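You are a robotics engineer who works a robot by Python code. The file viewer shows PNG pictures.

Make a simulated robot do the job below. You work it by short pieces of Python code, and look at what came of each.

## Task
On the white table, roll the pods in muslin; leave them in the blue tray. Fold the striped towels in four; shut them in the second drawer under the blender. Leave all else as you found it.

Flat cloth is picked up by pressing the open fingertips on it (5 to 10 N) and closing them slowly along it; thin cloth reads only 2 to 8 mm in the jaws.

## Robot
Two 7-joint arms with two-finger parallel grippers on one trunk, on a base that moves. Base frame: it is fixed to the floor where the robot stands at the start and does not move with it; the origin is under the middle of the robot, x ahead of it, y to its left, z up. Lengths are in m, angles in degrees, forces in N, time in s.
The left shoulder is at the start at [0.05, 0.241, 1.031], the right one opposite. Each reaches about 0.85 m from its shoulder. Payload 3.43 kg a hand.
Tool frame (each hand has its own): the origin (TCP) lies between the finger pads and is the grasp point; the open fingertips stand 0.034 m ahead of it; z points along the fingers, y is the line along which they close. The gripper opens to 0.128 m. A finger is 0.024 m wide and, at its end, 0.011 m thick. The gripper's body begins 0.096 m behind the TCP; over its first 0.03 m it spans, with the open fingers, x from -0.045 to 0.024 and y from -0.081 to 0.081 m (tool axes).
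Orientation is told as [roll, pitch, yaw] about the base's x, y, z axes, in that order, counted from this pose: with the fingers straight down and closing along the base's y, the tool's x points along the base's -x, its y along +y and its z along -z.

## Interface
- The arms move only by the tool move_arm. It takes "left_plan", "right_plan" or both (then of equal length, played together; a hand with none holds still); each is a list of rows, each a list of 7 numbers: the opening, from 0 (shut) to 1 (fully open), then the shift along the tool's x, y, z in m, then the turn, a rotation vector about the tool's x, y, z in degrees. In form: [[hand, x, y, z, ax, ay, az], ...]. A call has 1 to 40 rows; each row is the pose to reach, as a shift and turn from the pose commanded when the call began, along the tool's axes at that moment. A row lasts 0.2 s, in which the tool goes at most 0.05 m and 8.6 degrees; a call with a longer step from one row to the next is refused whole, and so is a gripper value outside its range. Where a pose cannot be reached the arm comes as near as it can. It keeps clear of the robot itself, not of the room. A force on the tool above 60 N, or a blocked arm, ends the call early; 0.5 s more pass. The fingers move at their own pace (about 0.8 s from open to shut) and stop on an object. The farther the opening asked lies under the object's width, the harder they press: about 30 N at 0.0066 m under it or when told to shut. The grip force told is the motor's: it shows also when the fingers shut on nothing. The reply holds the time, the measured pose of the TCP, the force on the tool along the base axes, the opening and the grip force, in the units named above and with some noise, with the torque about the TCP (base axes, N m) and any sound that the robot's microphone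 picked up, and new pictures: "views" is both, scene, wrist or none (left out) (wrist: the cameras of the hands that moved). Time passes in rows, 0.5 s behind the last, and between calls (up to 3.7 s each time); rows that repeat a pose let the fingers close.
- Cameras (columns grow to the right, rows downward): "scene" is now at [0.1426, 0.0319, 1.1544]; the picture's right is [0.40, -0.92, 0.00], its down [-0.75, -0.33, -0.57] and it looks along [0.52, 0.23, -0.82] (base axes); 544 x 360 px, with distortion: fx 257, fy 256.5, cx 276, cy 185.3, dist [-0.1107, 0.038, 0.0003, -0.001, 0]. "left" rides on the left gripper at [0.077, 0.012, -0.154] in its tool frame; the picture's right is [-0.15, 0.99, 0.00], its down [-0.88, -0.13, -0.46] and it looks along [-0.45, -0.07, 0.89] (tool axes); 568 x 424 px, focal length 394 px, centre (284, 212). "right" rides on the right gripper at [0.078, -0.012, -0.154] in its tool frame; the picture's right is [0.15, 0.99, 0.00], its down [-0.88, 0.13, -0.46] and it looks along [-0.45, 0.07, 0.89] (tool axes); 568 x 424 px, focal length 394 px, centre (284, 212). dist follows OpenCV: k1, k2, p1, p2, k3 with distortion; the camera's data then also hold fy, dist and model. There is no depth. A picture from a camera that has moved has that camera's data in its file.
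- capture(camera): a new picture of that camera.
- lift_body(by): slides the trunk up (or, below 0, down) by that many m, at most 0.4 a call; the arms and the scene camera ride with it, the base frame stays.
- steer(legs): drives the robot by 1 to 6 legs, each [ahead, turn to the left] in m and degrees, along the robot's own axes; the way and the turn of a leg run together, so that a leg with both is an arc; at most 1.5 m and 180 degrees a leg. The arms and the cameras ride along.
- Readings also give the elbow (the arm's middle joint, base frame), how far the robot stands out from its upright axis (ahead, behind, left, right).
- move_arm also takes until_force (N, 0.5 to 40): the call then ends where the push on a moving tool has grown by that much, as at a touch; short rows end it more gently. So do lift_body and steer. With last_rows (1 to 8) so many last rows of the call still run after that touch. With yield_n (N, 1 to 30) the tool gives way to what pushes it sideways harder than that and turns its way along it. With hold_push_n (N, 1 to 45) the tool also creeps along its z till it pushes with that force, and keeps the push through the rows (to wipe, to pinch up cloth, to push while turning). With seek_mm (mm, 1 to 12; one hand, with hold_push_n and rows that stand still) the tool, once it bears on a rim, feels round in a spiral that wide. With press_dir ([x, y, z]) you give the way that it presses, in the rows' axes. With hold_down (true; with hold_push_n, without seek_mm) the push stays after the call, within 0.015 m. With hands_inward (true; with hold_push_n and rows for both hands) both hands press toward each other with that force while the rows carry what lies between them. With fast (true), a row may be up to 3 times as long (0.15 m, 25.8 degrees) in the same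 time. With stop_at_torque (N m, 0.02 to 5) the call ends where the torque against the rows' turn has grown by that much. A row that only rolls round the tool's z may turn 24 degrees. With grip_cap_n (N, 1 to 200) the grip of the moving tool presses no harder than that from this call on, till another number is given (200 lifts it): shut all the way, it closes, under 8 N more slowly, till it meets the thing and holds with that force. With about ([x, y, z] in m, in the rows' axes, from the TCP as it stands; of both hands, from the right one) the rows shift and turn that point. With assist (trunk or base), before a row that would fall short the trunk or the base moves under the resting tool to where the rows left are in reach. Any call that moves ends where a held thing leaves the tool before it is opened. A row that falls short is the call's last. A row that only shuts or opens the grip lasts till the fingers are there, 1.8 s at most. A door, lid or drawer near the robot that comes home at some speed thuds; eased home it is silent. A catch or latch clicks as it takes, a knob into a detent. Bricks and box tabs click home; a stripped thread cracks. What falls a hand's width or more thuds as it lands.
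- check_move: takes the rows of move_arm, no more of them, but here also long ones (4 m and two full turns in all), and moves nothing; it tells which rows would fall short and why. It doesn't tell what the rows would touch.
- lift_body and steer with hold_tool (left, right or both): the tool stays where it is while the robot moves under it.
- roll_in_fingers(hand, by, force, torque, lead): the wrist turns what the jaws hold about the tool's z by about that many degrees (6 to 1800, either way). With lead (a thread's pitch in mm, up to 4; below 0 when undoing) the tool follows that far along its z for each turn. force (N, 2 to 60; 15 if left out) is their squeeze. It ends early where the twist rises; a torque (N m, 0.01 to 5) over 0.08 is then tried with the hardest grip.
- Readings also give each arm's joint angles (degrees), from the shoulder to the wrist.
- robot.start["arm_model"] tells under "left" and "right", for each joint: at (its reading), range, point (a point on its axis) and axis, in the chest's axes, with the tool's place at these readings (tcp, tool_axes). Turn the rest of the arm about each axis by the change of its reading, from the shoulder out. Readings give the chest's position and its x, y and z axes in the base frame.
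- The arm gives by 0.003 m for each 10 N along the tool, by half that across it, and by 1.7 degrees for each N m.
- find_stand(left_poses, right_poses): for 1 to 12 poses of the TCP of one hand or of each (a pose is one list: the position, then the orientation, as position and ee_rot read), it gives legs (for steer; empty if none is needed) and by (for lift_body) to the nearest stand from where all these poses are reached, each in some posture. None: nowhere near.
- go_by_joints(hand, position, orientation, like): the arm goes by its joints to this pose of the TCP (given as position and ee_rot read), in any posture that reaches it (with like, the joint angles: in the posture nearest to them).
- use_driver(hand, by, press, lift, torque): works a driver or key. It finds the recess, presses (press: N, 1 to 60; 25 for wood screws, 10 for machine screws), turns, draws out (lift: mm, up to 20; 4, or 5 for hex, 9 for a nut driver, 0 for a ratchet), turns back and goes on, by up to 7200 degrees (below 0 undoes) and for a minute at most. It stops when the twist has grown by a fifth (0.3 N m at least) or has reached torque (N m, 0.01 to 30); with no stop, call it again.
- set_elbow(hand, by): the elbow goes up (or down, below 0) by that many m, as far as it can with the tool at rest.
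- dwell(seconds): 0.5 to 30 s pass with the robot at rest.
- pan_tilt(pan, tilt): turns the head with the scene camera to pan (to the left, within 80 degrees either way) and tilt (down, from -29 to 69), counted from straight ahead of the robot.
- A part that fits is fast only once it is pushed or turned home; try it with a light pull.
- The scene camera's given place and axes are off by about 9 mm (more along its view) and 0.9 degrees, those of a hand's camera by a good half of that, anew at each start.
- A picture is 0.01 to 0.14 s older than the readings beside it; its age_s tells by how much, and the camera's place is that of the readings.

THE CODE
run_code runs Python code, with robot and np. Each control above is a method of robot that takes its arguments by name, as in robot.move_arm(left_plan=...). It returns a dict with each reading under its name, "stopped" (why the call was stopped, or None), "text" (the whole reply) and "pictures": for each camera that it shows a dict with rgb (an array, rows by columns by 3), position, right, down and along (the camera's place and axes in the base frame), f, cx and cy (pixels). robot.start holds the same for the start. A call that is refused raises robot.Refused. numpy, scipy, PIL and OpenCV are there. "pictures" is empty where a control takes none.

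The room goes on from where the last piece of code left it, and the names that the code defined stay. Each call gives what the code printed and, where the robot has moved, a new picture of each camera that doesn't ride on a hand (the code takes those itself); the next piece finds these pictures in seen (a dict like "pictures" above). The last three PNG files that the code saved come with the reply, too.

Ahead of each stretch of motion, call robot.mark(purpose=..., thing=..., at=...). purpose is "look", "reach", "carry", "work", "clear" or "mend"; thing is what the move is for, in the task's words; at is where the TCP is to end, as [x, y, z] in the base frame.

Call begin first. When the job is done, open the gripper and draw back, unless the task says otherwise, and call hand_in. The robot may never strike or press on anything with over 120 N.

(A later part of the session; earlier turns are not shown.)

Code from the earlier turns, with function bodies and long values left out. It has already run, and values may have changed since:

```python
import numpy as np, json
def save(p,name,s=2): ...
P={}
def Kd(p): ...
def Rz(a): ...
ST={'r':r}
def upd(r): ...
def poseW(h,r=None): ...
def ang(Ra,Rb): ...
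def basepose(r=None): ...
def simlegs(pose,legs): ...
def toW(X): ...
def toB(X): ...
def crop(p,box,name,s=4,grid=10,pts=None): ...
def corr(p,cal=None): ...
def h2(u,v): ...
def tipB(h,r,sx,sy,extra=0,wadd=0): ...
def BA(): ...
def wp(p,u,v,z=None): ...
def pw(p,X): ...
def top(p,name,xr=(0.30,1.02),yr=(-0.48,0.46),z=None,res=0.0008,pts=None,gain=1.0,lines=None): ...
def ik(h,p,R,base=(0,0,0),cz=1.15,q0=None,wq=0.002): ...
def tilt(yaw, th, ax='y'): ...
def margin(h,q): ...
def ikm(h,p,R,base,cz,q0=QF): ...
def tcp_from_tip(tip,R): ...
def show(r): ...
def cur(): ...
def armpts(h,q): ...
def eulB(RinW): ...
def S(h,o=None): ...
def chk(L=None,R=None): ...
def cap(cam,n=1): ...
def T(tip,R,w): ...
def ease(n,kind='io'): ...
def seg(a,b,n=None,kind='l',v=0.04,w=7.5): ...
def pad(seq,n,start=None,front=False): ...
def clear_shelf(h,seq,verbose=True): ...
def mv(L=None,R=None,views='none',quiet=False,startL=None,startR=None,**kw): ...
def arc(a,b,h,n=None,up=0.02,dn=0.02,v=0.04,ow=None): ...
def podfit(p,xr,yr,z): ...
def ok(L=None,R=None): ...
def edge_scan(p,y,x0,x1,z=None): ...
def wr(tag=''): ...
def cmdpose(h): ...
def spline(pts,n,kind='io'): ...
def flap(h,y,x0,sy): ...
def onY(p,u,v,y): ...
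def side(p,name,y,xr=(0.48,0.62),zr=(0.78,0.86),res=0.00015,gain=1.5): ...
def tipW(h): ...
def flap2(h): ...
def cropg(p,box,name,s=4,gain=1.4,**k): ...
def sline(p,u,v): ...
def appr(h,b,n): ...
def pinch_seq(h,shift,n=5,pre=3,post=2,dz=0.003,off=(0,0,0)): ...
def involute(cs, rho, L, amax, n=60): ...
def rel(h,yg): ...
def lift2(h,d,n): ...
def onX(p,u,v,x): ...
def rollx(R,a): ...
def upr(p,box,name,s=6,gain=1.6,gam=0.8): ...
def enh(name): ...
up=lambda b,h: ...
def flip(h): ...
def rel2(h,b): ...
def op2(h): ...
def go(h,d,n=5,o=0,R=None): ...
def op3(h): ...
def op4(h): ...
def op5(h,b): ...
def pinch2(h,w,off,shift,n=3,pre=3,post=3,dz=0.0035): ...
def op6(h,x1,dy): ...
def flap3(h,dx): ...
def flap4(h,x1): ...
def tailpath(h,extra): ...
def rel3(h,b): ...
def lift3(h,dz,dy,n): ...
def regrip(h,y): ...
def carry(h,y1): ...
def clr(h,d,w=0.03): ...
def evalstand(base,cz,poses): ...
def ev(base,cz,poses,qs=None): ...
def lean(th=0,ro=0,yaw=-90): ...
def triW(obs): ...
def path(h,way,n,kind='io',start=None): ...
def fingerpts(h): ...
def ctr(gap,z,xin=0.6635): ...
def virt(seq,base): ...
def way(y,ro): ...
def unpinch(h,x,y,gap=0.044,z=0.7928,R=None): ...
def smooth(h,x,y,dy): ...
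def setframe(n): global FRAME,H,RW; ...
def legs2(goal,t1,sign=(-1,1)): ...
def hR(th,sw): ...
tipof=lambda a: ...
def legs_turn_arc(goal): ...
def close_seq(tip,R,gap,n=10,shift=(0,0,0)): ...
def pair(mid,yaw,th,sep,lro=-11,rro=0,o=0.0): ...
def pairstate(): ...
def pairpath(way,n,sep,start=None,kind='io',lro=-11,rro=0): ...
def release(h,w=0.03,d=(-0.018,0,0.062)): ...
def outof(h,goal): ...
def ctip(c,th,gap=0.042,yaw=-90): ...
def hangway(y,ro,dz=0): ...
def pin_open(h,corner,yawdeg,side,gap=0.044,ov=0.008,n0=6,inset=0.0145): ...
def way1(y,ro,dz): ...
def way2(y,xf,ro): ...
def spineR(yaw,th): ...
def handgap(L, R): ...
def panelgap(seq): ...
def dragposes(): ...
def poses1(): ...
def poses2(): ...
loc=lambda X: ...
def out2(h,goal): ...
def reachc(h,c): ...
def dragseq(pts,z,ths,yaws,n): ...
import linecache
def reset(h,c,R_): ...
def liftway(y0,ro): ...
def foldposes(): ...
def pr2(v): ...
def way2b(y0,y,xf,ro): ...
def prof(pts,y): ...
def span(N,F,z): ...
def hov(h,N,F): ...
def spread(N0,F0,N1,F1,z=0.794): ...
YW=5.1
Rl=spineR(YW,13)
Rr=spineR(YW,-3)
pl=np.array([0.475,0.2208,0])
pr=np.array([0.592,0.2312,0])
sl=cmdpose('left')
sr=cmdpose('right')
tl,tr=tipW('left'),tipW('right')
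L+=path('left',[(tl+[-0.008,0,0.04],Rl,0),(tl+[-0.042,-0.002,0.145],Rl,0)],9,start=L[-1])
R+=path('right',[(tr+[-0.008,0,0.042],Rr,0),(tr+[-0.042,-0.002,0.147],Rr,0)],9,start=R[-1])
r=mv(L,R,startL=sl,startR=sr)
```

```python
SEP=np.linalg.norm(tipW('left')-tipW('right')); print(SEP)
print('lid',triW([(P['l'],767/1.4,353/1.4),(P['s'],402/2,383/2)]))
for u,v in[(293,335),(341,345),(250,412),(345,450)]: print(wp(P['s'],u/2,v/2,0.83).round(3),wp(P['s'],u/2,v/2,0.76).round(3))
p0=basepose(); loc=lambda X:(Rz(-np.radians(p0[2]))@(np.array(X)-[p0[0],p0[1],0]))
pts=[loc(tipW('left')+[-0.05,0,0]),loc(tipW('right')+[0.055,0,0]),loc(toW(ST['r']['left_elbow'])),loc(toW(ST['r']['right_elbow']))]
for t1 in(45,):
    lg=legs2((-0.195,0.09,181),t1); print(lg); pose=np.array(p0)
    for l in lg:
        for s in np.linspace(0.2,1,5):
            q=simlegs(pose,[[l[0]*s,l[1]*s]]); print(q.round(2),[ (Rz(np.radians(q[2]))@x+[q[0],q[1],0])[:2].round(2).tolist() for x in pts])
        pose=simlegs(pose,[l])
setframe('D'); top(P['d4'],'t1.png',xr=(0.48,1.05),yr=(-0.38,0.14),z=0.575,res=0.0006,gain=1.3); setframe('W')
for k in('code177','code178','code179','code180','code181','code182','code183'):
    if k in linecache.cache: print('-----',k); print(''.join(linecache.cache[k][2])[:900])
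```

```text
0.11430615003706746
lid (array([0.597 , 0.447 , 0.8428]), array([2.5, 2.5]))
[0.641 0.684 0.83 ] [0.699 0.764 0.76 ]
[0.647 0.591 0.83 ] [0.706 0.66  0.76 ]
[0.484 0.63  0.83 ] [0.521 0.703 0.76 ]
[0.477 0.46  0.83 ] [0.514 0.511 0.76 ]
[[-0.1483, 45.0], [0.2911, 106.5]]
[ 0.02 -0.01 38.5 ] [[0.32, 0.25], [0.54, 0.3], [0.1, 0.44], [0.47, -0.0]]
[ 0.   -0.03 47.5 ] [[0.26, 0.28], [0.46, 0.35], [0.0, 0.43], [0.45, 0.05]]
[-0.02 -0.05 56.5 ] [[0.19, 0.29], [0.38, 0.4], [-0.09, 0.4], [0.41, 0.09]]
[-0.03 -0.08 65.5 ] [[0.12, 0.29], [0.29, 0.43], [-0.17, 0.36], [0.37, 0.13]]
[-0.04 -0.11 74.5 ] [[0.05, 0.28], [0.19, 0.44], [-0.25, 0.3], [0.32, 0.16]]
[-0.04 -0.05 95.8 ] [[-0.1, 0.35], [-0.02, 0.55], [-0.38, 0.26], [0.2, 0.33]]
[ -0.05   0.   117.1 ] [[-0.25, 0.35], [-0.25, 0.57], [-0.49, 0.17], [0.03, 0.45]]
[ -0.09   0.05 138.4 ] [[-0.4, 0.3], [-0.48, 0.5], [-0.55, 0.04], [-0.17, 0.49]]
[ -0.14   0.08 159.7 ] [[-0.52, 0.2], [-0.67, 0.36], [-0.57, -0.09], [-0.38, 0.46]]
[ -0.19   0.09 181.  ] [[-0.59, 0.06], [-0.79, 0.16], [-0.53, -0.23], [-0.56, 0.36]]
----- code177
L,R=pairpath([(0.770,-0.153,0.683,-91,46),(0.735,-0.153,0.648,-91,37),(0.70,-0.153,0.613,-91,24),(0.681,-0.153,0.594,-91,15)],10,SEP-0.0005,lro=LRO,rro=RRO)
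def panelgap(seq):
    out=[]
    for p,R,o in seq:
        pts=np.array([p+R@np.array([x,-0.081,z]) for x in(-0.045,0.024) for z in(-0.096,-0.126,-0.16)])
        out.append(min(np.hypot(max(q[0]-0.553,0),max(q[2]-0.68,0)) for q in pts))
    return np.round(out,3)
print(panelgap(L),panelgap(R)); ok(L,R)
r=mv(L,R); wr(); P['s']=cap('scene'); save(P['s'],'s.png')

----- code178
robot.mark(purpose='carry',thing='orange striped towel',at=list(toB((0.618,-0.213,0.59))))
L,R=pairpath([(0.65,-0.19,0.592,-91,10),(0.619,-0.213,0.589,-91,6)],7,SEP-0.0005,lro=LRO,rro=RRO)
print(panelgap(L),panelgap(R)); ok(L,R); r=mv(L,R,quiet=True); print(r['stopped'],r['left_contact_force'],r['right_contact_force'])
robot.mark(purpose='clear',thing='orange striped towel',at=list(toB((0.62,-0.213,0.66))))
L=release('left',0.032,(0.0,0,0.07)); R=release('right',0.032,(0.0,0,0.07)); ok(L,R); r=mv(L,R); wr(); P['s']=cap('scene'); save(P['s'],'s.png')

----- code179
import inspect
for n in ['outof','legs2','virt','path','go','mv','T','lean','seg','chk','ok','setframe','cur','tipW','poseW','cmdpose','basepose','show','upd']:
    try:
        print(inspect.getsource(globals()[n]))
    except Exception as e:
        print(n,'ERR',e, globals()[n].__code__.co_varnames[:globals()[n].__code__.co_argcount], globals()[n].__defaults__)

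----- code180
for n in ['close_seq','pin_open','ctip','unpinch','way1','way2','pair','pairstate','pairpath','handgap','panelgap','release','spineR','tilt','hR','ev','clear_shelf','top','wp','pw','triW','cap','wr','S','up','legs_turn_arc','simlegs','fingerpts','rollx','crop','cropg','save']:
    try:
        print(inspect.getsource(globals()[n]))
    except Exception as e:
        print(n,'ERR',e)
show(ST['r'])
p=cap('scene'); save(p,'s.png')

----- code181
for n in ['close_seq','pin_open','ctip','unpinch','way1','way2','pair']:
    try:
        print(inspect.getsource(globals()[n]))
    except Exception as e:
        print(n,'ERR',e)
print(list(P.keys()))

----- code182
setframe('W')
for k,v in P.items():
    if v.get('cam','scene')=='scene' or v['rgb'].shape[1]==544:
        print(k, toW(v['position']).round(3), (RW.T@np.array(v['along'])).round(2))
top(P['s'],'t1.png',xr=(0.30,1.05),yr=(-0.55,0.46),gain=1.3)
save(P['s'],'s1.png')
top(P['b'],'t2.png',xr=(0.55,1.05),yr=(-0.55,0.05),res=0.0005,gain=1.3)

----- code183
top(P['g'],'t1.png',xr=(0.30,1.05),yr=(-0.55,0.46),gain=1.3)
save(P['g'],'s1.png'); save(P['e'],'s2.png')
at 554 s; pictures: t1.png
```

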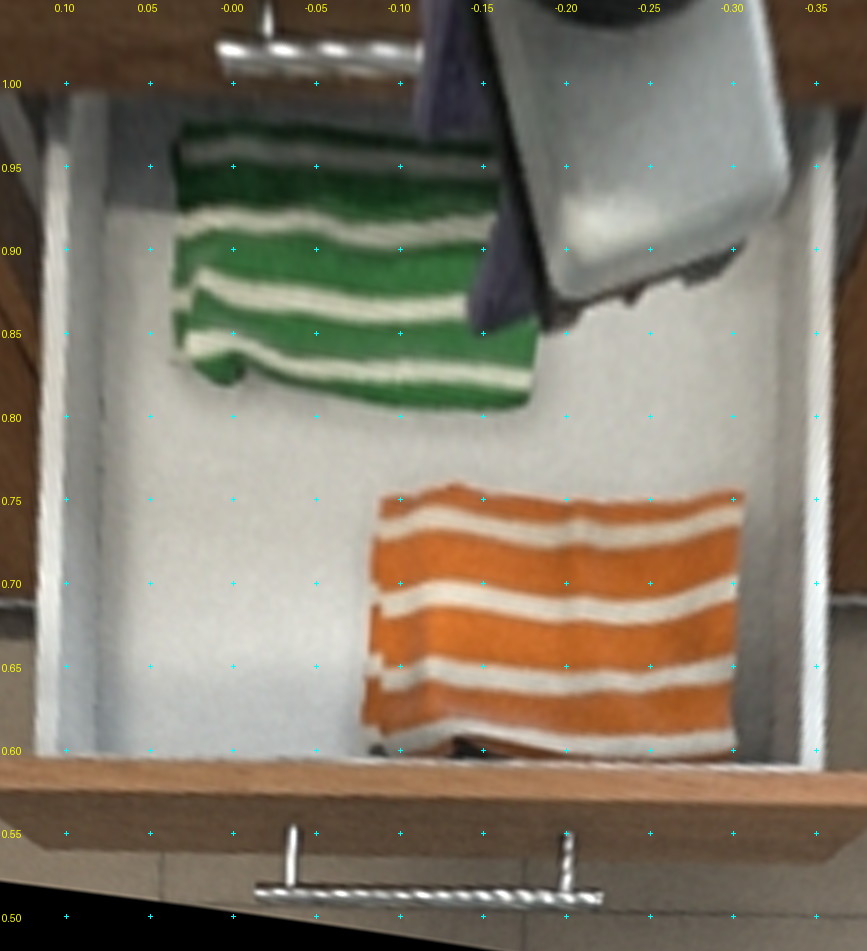

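```python
print(pairstate())
setframe('D')
LRO,RRO=-12.5,3.2
WAY=[(0.70,-0.01,0.80,0,8),(0.697,0.04,0.705,0,48),(0.694,-0.022,0.648,0,37),(0.692,-0.078,0.598,0,15)]
def layposes():
    o=[];o2=[]
    for w in WAY:
        a,b=pair(w[:3],w[3],w[4],SEP,LRO,RRO); o.append(('left',tipof(a),a[1])); o2.append(('right',tipof(b),b[1]))
    return o+o2
import io,contextlib
for st,c in[((0.20,-0.08,0),1.11),((0.20,-0.08,0),1.03),((0.21,-0.12,8),1.08),((0.21,-0.04,0),1.06)]:
    f=io.StringIO()
    with contextlib.redirect_stdout(f): ev(st,c,layposes())
    print(st,c); print('\n'.join(l.split('shelf')[0]+l[l.index('wrist'):] for l in f.getvalue().splitlines()))
setframe('W')
```

```text
[0.4926 0.2249 0.9381 4.6719 0.0696]
(0.2, -0.08, 0) 1.11
   l [ 0.643 -0.01   0.8  ] q [71, 20, -79, 107, 61, -105, 80] m9 err 0 0.0 wrist [ 0.58 -0.05  1.06] elb [0.53 0.25 1.02]
   l [0.64  0.04  0.705] q [70, -5, -110, 74, 57, -114, 79] m1 err 0 0.0 wrist [ 0.58 -0.16  0.88] elb [0.54 0.12 1.  ]
   l [ 0.637 -0.022  0.648] q [65, -10, -108, 65, 54, -103, 79] m12 err 0 0.0 wrist [ 0.58 -0.18  0.86] elb [0.52 0.09 0.98]
   l [ 0.635 -0.078  0.598] q [61, -2, -103, 72, 50, -84, 83] m20 err 0 0.0 wrist [ 0.58 -0.15  0.85] elb [0.52 0.13 0.96]
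   r [ 0.757 -0.01   0.8  ] q [90, -10, -102, 37, -73, 79, -135] m13 err 0 0.0 wrist [ 0.77 -0.05  1.07] elb [ 0.55 -0.25  1.1 ]
   r [0.754 0.04  0.705] q [64, 3, -83, 39, -61, 55, -167] m4 err 0 0.0 wrist [ 0.77 -0.16  0.89] elb [ 0.53 -0.32  0.98]
   r [ 0.751 -0.022  0.648] q [64, 6, -89, 39, -66, 55, -164] m7 err 0 0.0 wrist [ 0.77 -0.18  0.86] elb [ 0.53 -0.33  0.98]
   r [ 0.749 -0.078  0.598] q [67, -2, -102, 31, -77, 60, -152] m20 err 0 0.0 wrist [ 0.76 -0.15  0.86] elb [ 0.53 -0.29  0.99]
(0.2, -0.08, 0) 1.03
   l [ 0.643 -0.01   0.8  ] q [80, 18, -73, 107, 70, -112, 81] m2 err 0 0.0 wrist [ 0.58 -0.05  1.06] elb [0.55 0.24 0.98]
   l [0.64  0.04  0.705] q [86, -4, -113, 83, 74, -114, 83] m1 err 0 0.0 wrist [ 0.58 -0.16  0.88] elb [0.56 0.12 1.  ]
   l [ 0.637 -0.022  0.648] q [80, -9, -112, 76, 71, -104, 85] m10 err 0 0.0 wrist [ 0.58 -0.18  0.86] elb [0.55 0.1  0.97]
   l [ 0.635 -0.078  0.598] q [76, -1, -107, 83, 64, -87, 89] m22 err 0 0.0 wrist [ 0.58 -0.15  0.85] elb [0.55 0.14 0.95]
   r [ 0.757 -0.01   0.8  ] q [97, -9, -99, 37, -70, 86, -134] m13 err 0 0.0 wrist [ 0.77 -0.05  1.07] elb [ 0.55 -0.25  1.06]
   r [0.754 0.04  0.705] q [72, 10, -84, 54, -63, 55, -154] m17 err 0 0.0 wrist [ 0.77 -0.16  0.89] elb [ 0.54 -0.35  0.93]
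   r [ 0.751 -0.022  0.648] q [72, 13, -90, 55, -68, 57, -152] m20 err 0 0.0 wrist [ 0.77 -0.18  0.86] elb [ 0.54 -0.37  0.94]
   r [ 0.749 -0.078  0.598] q [77, 6, -102, 50, -78, 64, -140] m29 err 0 0.0 wrist [ 0.76 -0.15  0.86] elb [ 0.55 -0.34  0.95]
(0.21, -0.12, 8) 1.08
   l [ 0.643 -0.01   0.8  ] q [75, 17, -78, 106, 64, -106, 74] m9 err 0 0.0 wrist [ 0.58 -0.05  1.06] elb [0.51 0.24 1.01]
   l [0.64  0.04  0.705] q [75, -6, -111, 79, 58, -114, 76] m1 err 0 0.0 wrist [ 0.58 -0.16  0.88] elb [0.52 0.12 0.99]
   l [ 0.637 -0.022  0.648] q [69, -10, -109, 72, 56, -104, 77] m11 err 0 0.0 wrist [ 0.58 -0.18  0.86] elb [0.51 0.09 0.97]
   l [ 0.635 -0.078  0.598] q [65, -3, -104, 78, 52, -86, 80] m20 err 0 0.0 wrist [ 0.58 -0.15  0.85] elb [0.51 0.13 0.95]
   r [ 0.757 -0.01   0.8  ] q [94, 0, -101, 51, -73, 79, -123] m23 err 0 0.0 wrist [ 0.77 -0.05  1.07] elb [ 0.6  -0.29  1.1 ]
   r [0.754 0.04  0.705] q [66, 16, -85, 60, -66, 46, -151] m21 err 0 0.0 wrist [ 0.77 -0.16  0.89] elb [ 0.58 -0.38  0.96]
   r [ 0.751 -0.022  0.648] q [67, 19, -92, 61, -71, 48, -147] m25 err 0 0.0 wrist [ 0.77 -0.18  0.86] elb [ 0.58 -0.4   0.96]
   r [ 0.749 -0.078  0.598] q [72, 12, -103, 55, -82, 57, -133] m35 err 0 0.0 wrist [ 0.76 -0.15  0.86] elb [ 0.59 -0.36  0.98]
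(0.21, -0.04, 0) 1.06
   l [ 0.643 -0.01   0.8  ] q [77, 12, -76, 104, 66, -111, 84] m4 err 0 0.0 wrist [ 0.58 -0.05  1.06] elb [0.56 0.25 0.99]
   l [0.64  0.04  0.705] q [80, -12, -113, 74, 71, -114, 83] m1 err 0 0.0 wrist [ 0.58 -0.16  0.88] elb [0.55 0.12 1.  ]
   l [ 0.637 -0.022  0.648] q [74, -17, -112, 65, 68, -104, 83] m6 err 0 0.0 wrist [ 0.58 -0.18  0.86] elb [0.54 0.09 0.97]
   l [ 0.635 -0.078  0.598] q [71, -9, -108, 73, 62, -86, 89] m14 err 0 0.0 wrist [ 0.58 -0.15  0.85] elb [0.54 0.13 0.95]
   r [ 0.757 -0.01   0.8  ] q [96, 1, -100, 53, -72, 81, -130] m24 err 0 0.0 wrist [ 0.77 -0.05  1.07] elb [ 0.57 -0.27  1.09]
   r [0.754 0.04  0.705] q [68, 16, -84, 59, -62, 54, -158] m14 err 0 0.0 wrist [ 0.77 -0.16  0.89] elb [ 0.54 -0.35  0.95]
   r [ 0.751 -0.022  0.648] q [69, 19, -90, 59, -68, 55, -155] m16 err 0 0.0 wrist [ 0.77 -0.18  0.86] elb [ 0.54 -0.36  0.95]
   r [ 0.749 -0.078  0.598] q [74, 13, -102, 55, -80, 61, -142] m30 err 0 0.0 wrist [ 0.76 -0.15  0.86] elb [ 0.55 -0.33  0.97]
at 554 s; pictures: none, as the robot has not moved
```

```python
lg=legs2((-0.205,0.08,180),45); print(lg)
robot.mark(purpose='carry',thing='purple striped towel',at=list(toB((-0.749,0.078,0.63))))
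r=upd(robot.steer(legs=lg)); setframe('D'); show(r)
print(pairstate())
P['s']=cap('scene'); save(P['s'],'s.png'); wr()
```

```text
[[-0.1655, 45.0], [0.293, 105.5]]
left tcp [ 0.6455 -0.0799  0.9714] tip [ 0.6521 -0.083   0.9382] eul [ -0.4 -12.4 -23.8] w 0.004 g 5.6 F [ 1.9 -0.4  0.7] q [73, 16, -76, 104, 66, -95, 58]
right tcp [ 0.7581 -0.1298  0.9718] tip [ 0.7563 -0.1291  0.9379] eul [ -0.1   3.2 -23.3] w 0.004 g 7.5 F [-0.1  0.6  0. ] q [97, 10, -106, 63, -74, 81, -106]
t 560.9 base [ 0.212 -0.08   1.   ] cz 1.2257 stopped None
['cut short: leg 2']
[  0.7042  -0.1061   0.938  -23.8403  -0.1302]
at 562 s; pictures: scene, s.png, wr.png
```

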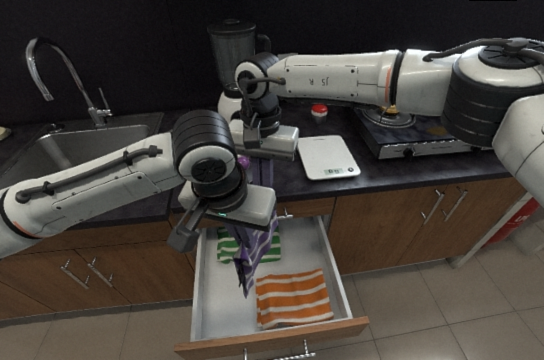

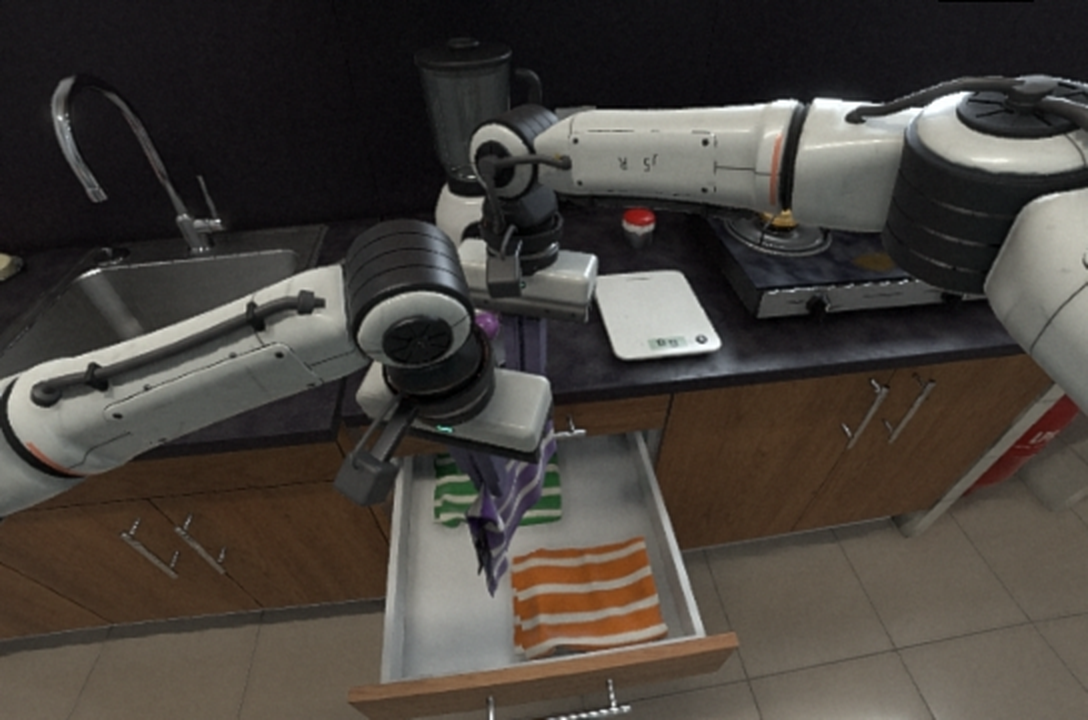

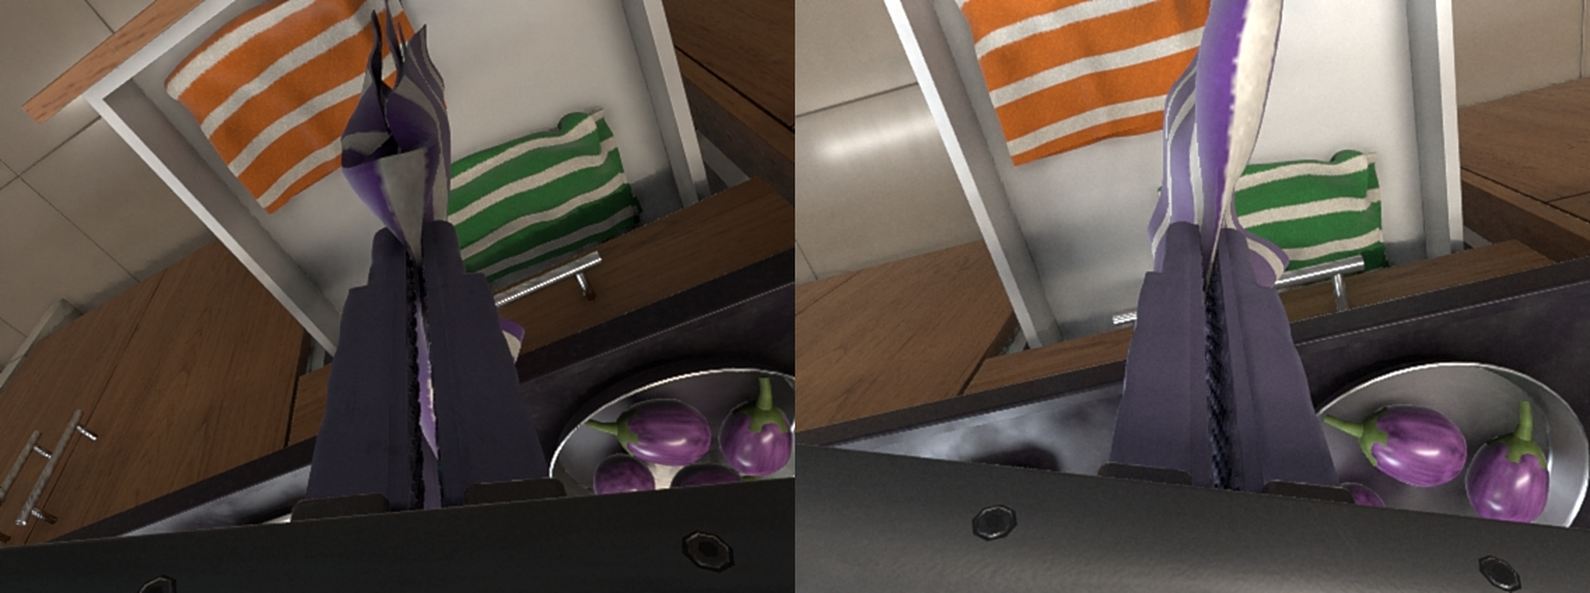

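```python
top(P['s'],'t1.png',xr=(0.48,1.0),yr=(-0.38,0.14),z=0.572,res=0.0006,gain=1.3)
top(P['s'],'t2.png',xr=(0.48,1.0),yr=(-0.38,0.14),z=0.65,res=0.0006,gain=1.3)
r=upd(robot.lift_body(by=-0.145)); show(r); print(pairstate())
P['s']=cap('scene'); wr()
```

```text
left tcp [ 0.6461 -0.0797  0.8271] tip [ 0.6527 -0.0829  0.7939] eul [ -0.4 -12.4 -23.8] w 0.004 g 5.9 F [ 0.8  0.3 -0.2] q [73, 16, -76, 104, 66, -95, 58]
right tcp [ 0.7585 -0.1293  0.8278] tip [ 0.7567 -0.1286  0.7939] eul [ -0.1   3.2 -23.3] w 0.004 g 7.5 F [-1.1 -0.1 -0.9] q [96, 10, -106, 63, -74, 81, -106]
t 564.2 base [ 0.212 -0.08   1.   ] cz 1.0824 stopped None
[  0.7047  -0.1057   0.7939 -23.7034  -0.1225]
at 565 s; pictures: scene, t1.png, t2.png, wr.png
```

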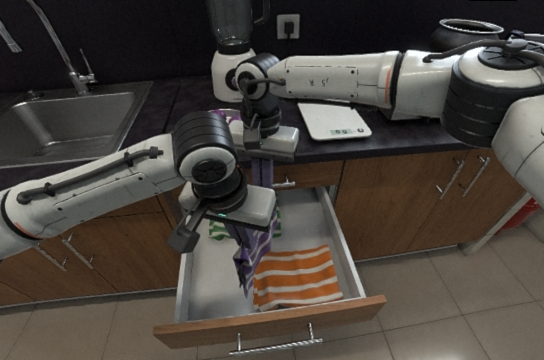

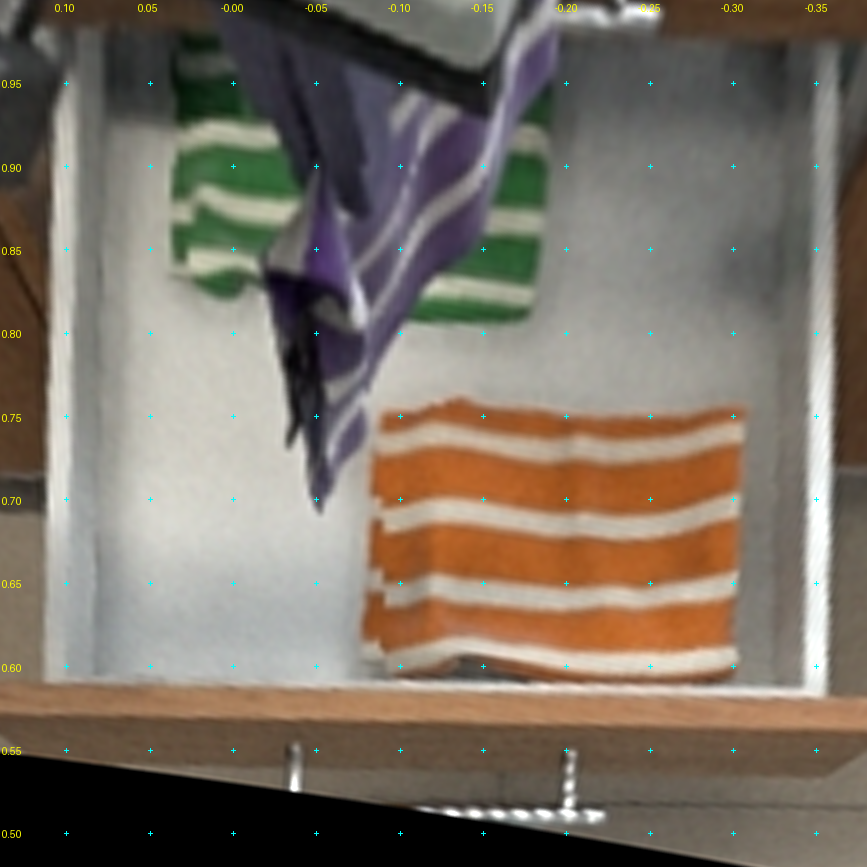

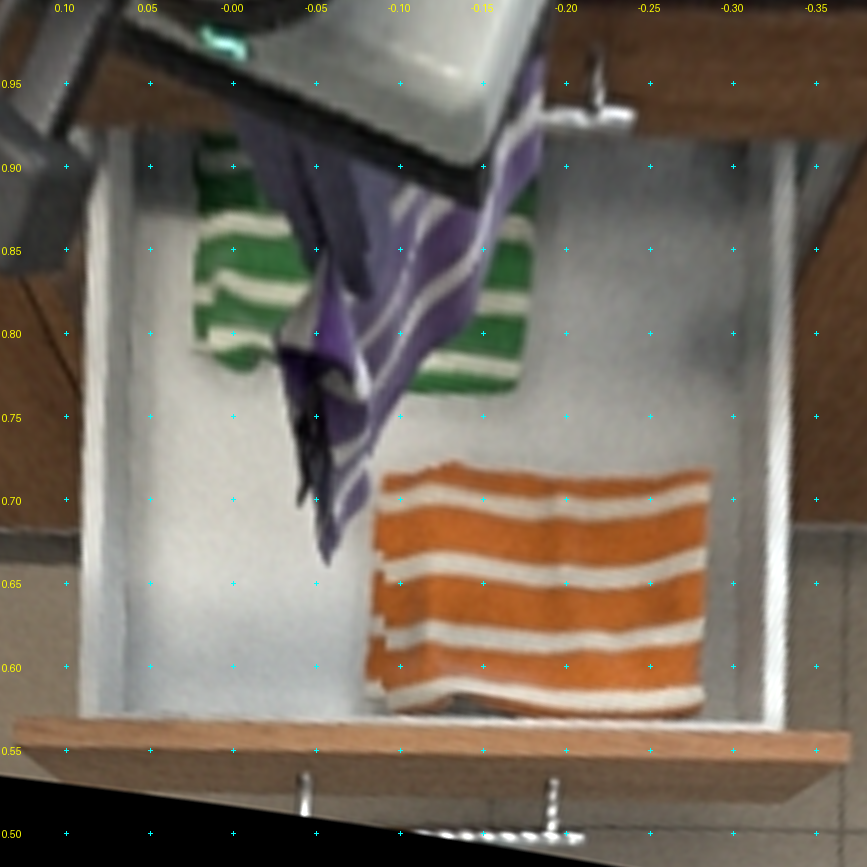

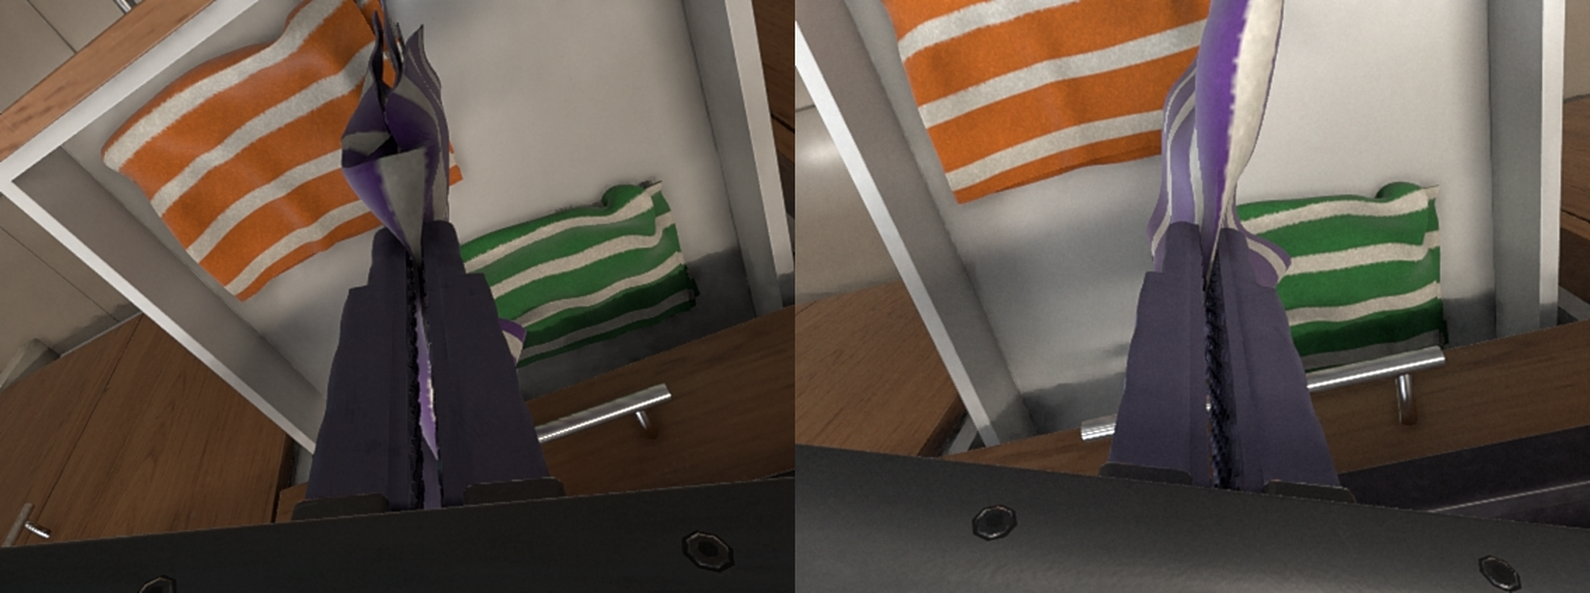

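```python
L,R=pairpath([(0.702,-0.03,0.778,-7,12),(0.70,0.015,0.738,-2,30),(0.698,0.038,0.708,-1,41)],13,SEP-0.0005,lro=LRO,rro=RRO)
print(ang(L[0][1],poseW('left')[1]),ang(R[0][1],poseW('right')[1])); print(chk(L,R)); print(handgap(L,R)); ok(L,R)
r=mv(L,R); wr(); P['s']=cap('scene'); save(P['s'],'s.png')
```

```text
2.602680906761899 1.9451793342015802
every row is in reach
[0.087 0.087 0.087 0.087 0.087 0.087 0.087 0.087 0.087 0.087 0.087 0.087
 0.087]
left tcp [0.6331 0.0174 0.7323] tip [0.6409 0.0389 0.7071] eul [41.4 -9.4 -9.5] w 0.004 g 6.2 F [ 1.3  1.4 -2.9] q [84, -2, -116, 88, 72, -104, 86]
right tcp [0.7559 0.015  0.733 ] tip [0.7545 0.0373 0.7074] eul [41.1  2.2  1. ] w 0.004 g 7.4 F [-1.3 -0.4 -1.4] q [71, 8, -89, 54, -68, 52, -148]
t 568.2 base [ 0.212 -0.08   1.   ] cz 1.0813 stopped None
["left joints allow a turn about the tool's z of: [260.0, -90.0]", "right joints allow a turn about the tool's z of: [350.0, -20.0]"]
at 569 s; pictures: scene, wr.png, s.png
```

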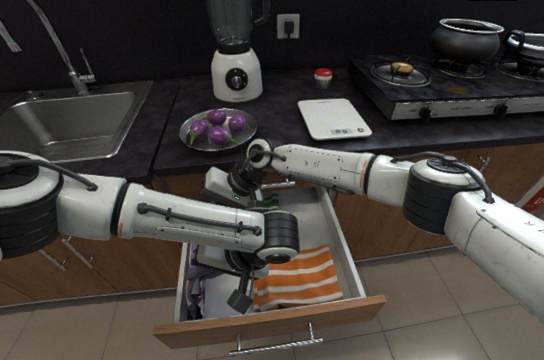

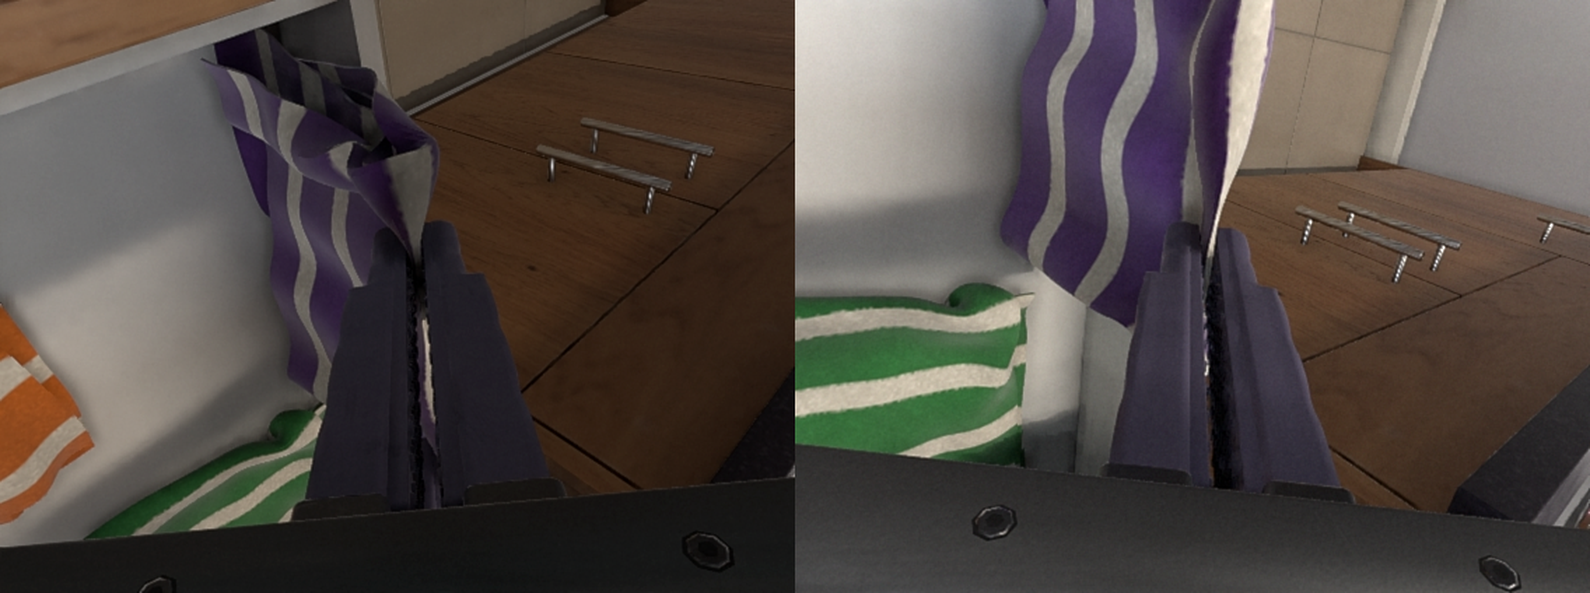

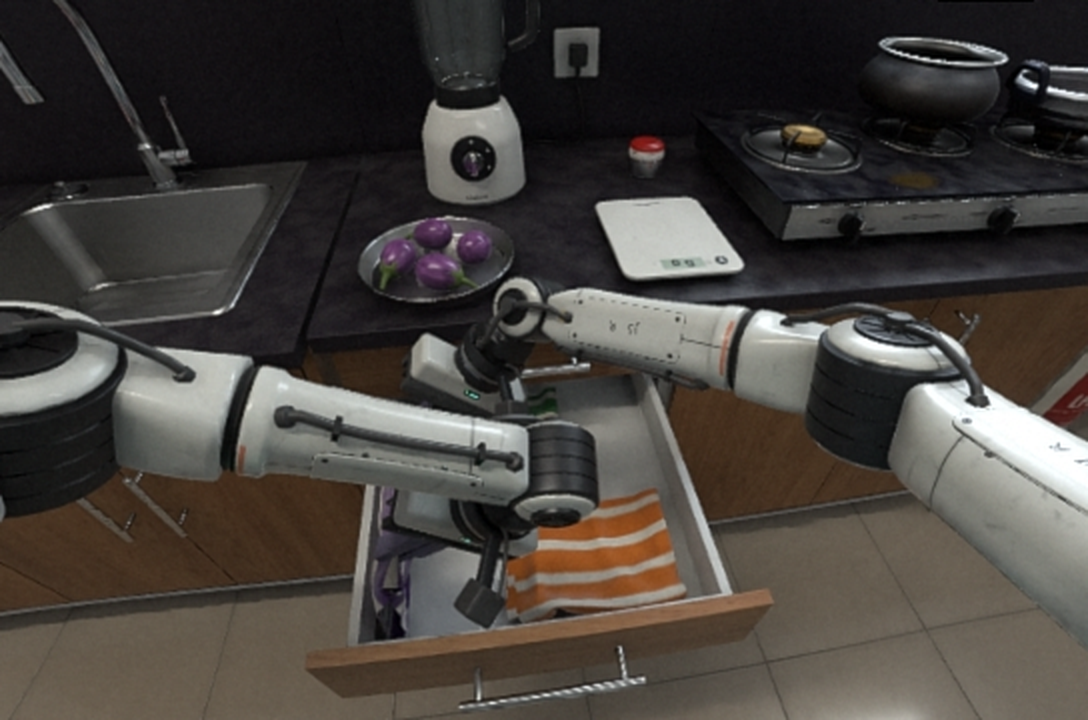

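```python
P['s']=cap('scene',4); cropg(P['s'],(165,230,275,335),'c3.png',s=9,gain=1.8)
cropg(P['l'],(120,0,340,300),'c1.png',s=4,gain=2.2)
for z in(0.572,0.585,0.60): print(z,wp(P['l'],203/1.4,60/1.4,z).round(3),wp(P['l'],290/1.4,390/1.4,z).round(3),wp(P['r'],(1002-795)/1.4,235/1.4,z).round(3))
print(triW([(P['l'],290/1.4,385/1.4),(P['r'],(1002-795)/1.4,235/1.4)]))
```

```text
0.572 [0.592 0.041 0.572] [0.8   0.018 0.572] [0.792 0.025 0.572]
0.585 [0.588 0.036 0.585] [0.786 0.014 0.585] [0.787 0.019 0.585]
0.6 [0.584 0.03  0.6  ] [0.77  0.009 0.6  ] [0.781 0.012 0.6  ]
(array([0.7872, 0.018 , 0.5819]), array([2.1, 2.1]))
at 569 s; pictures: c3.png, c1.png
```

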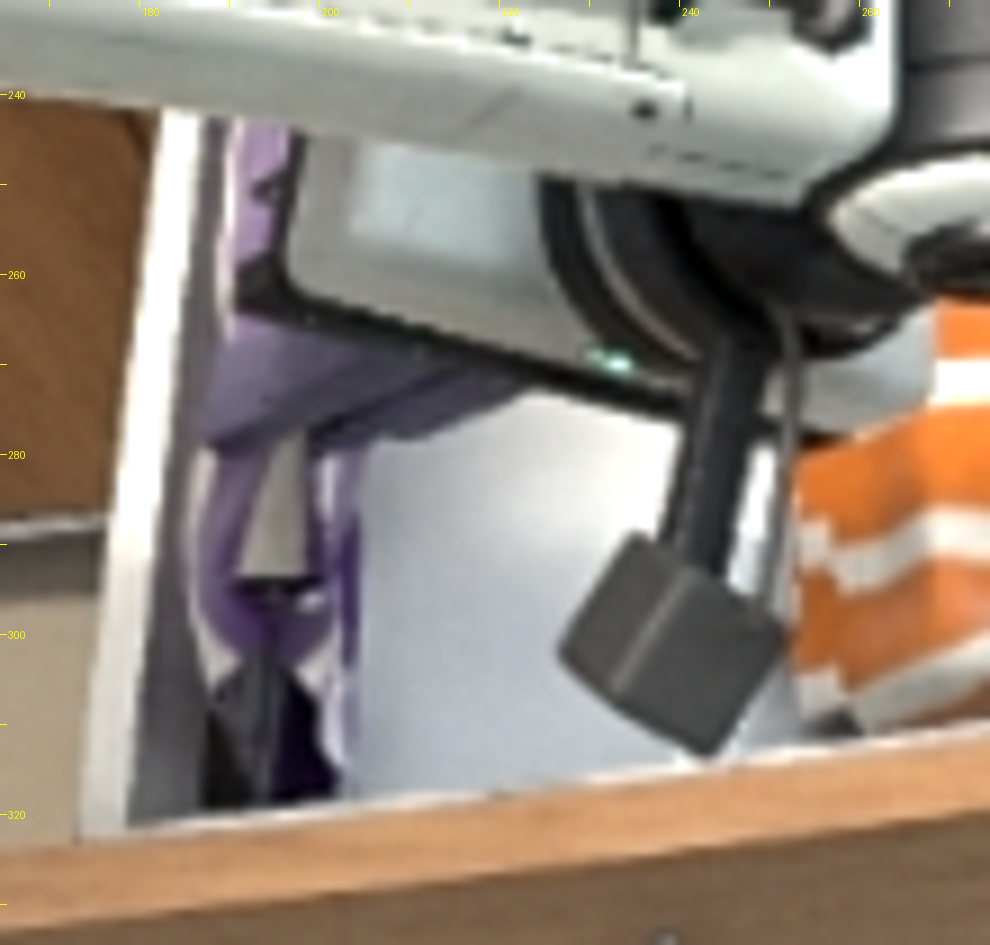

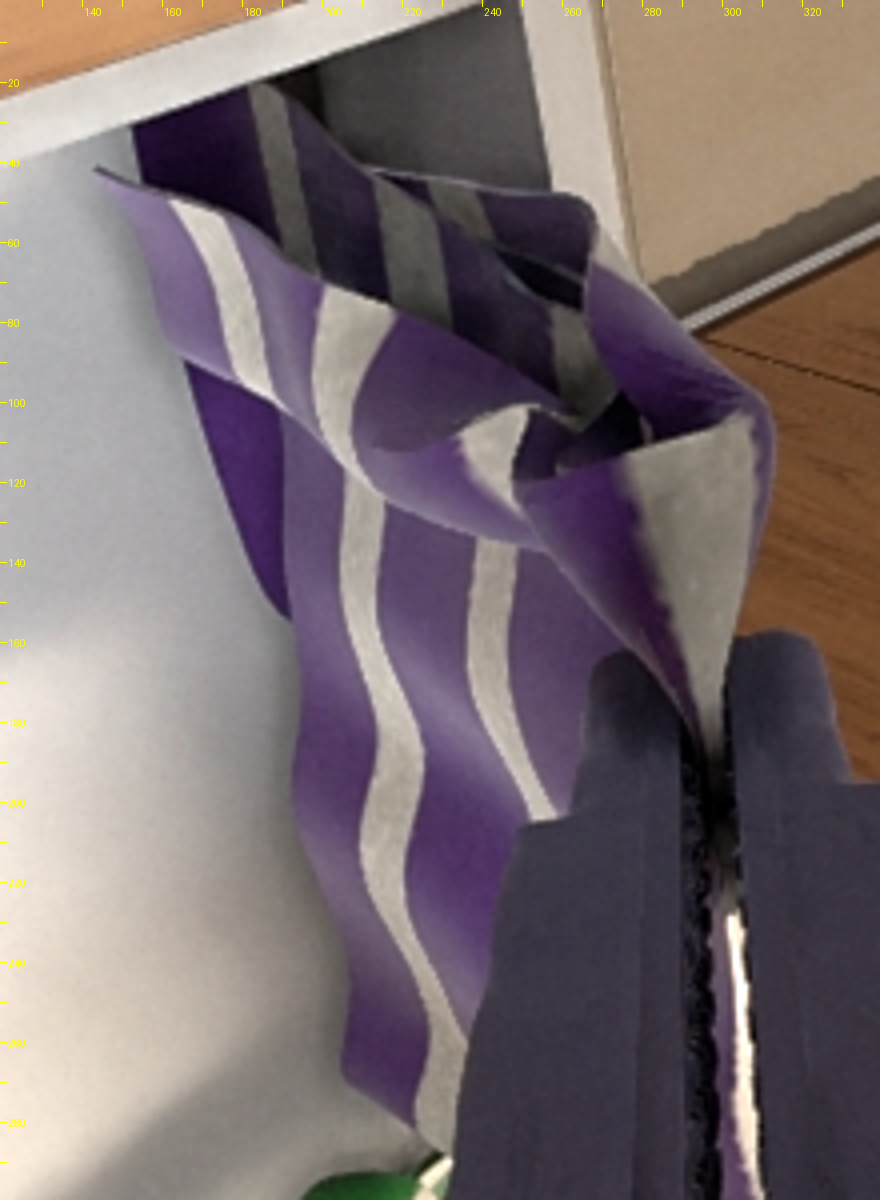

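```python
P['l']=cap('left',8); P['s']=cap('scene',8); P['r']=cap('right',3)
def gam(p,g=0.55,k=1.15):
    q=dict(p); q['rgb']=np.clip(255*(np.clip(p['rgb'],0,255)/255.)**g*k,0,255); return q
crop(gam(P['l']),(130,0,330,170),'c1.png',s=6)
crop(gam(P['s']),(172,265,222,328),'c3.png',s=16)
crop(gam(P['r'],0.7,1.0),(120,0,380,260),'c2.png',s=4)
```

```text
at 569 s; pictures: c1.png, c3.png, c2.png
```

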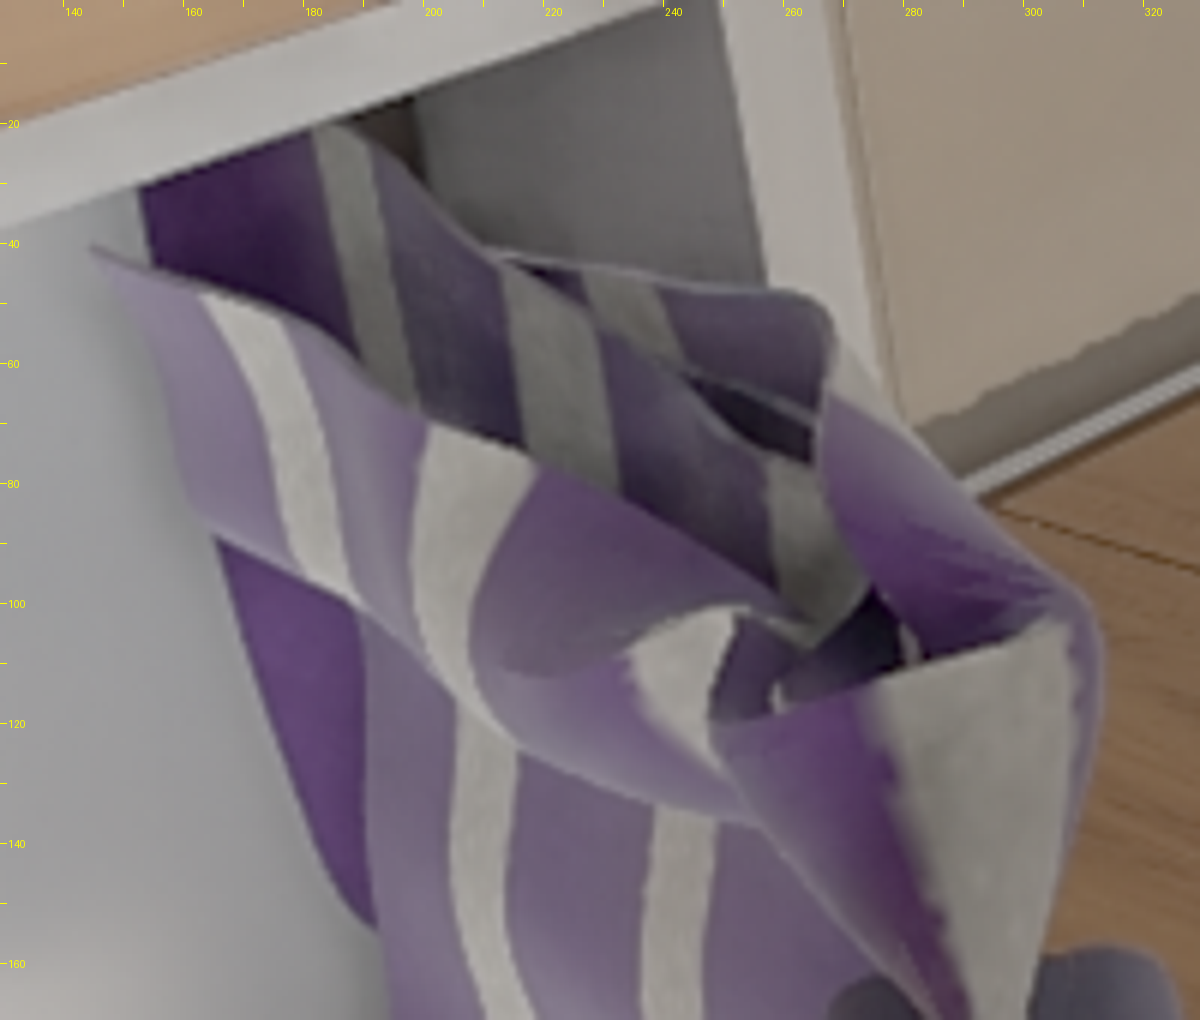

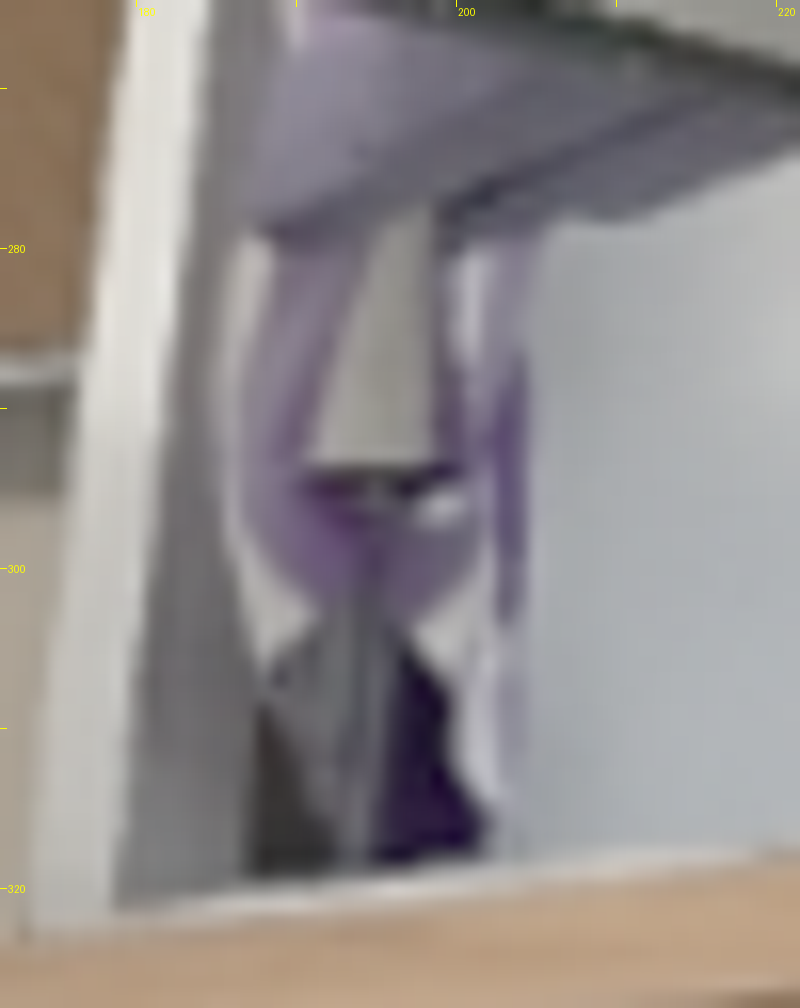

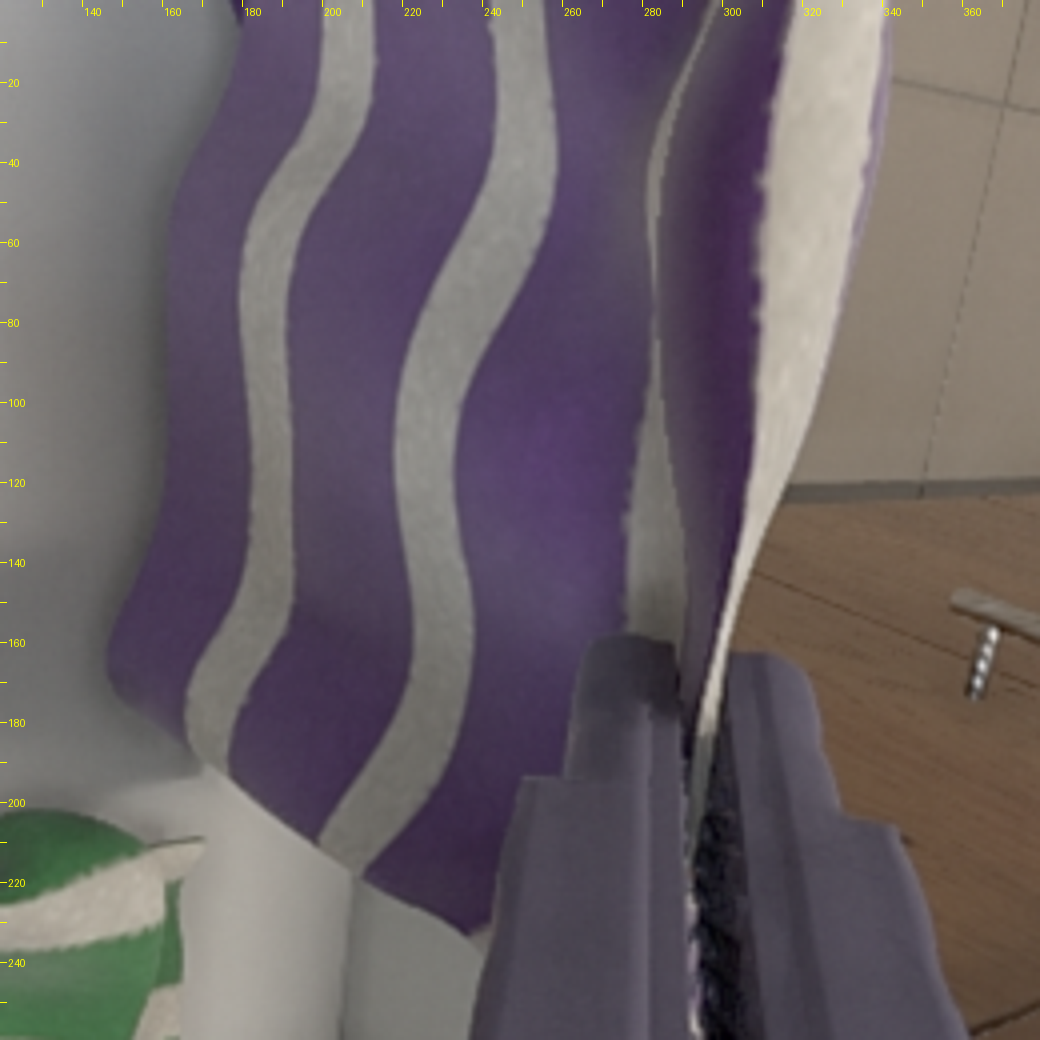

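```python
L,R=pairpath([(0.701,0.020,0.692,-1,41),(0.703,-0.012,0.671,-1,39),(0.704,-0.045,0.638,-1,31),(0.704,-0.069,0.612,-1,22),(0.704,-0.081,0.600,-1,16)],12,SEP-0.0005,lro=LRO,rro=RRO)
print(chk(L,R)); ok(L,R)
r=mv(L,R); wr(); P['s']=cap('scene'); save(P['s'],'s.png')
```

```text
every row is in reach
left tcp [ 0.64   -0.0886  0.6317] tip [ 0.6475 -0.0794  0.5999] eul [ 16.7 -12.2  -4.2] w 0.004 g 5.9 F [ 1.3  0.6 -0.3] q [73, -5, -113, 75, 64, -81, 87]
right tcp [ 0.7628 -0.0916  0.6327] tip [ 0.761  -0.0823  0.6001] eul [15.9  3.2  0. ] w 0.004 g 7.4 F [-0.  -0.3 -0.1] q [71, 5, -101, 43, -78, 60, -145]
t 571.8 base [ 0.212 -0.08   1.   ] cz 1.0805 stopped None
["left joints allow a turn about the tool's z of: [260.0, -120.0]", "right joints allow a turn about the tool's z of: [320.0, -20.0]"]
at 572 s; pictures: scene, wr.png, s.png
```

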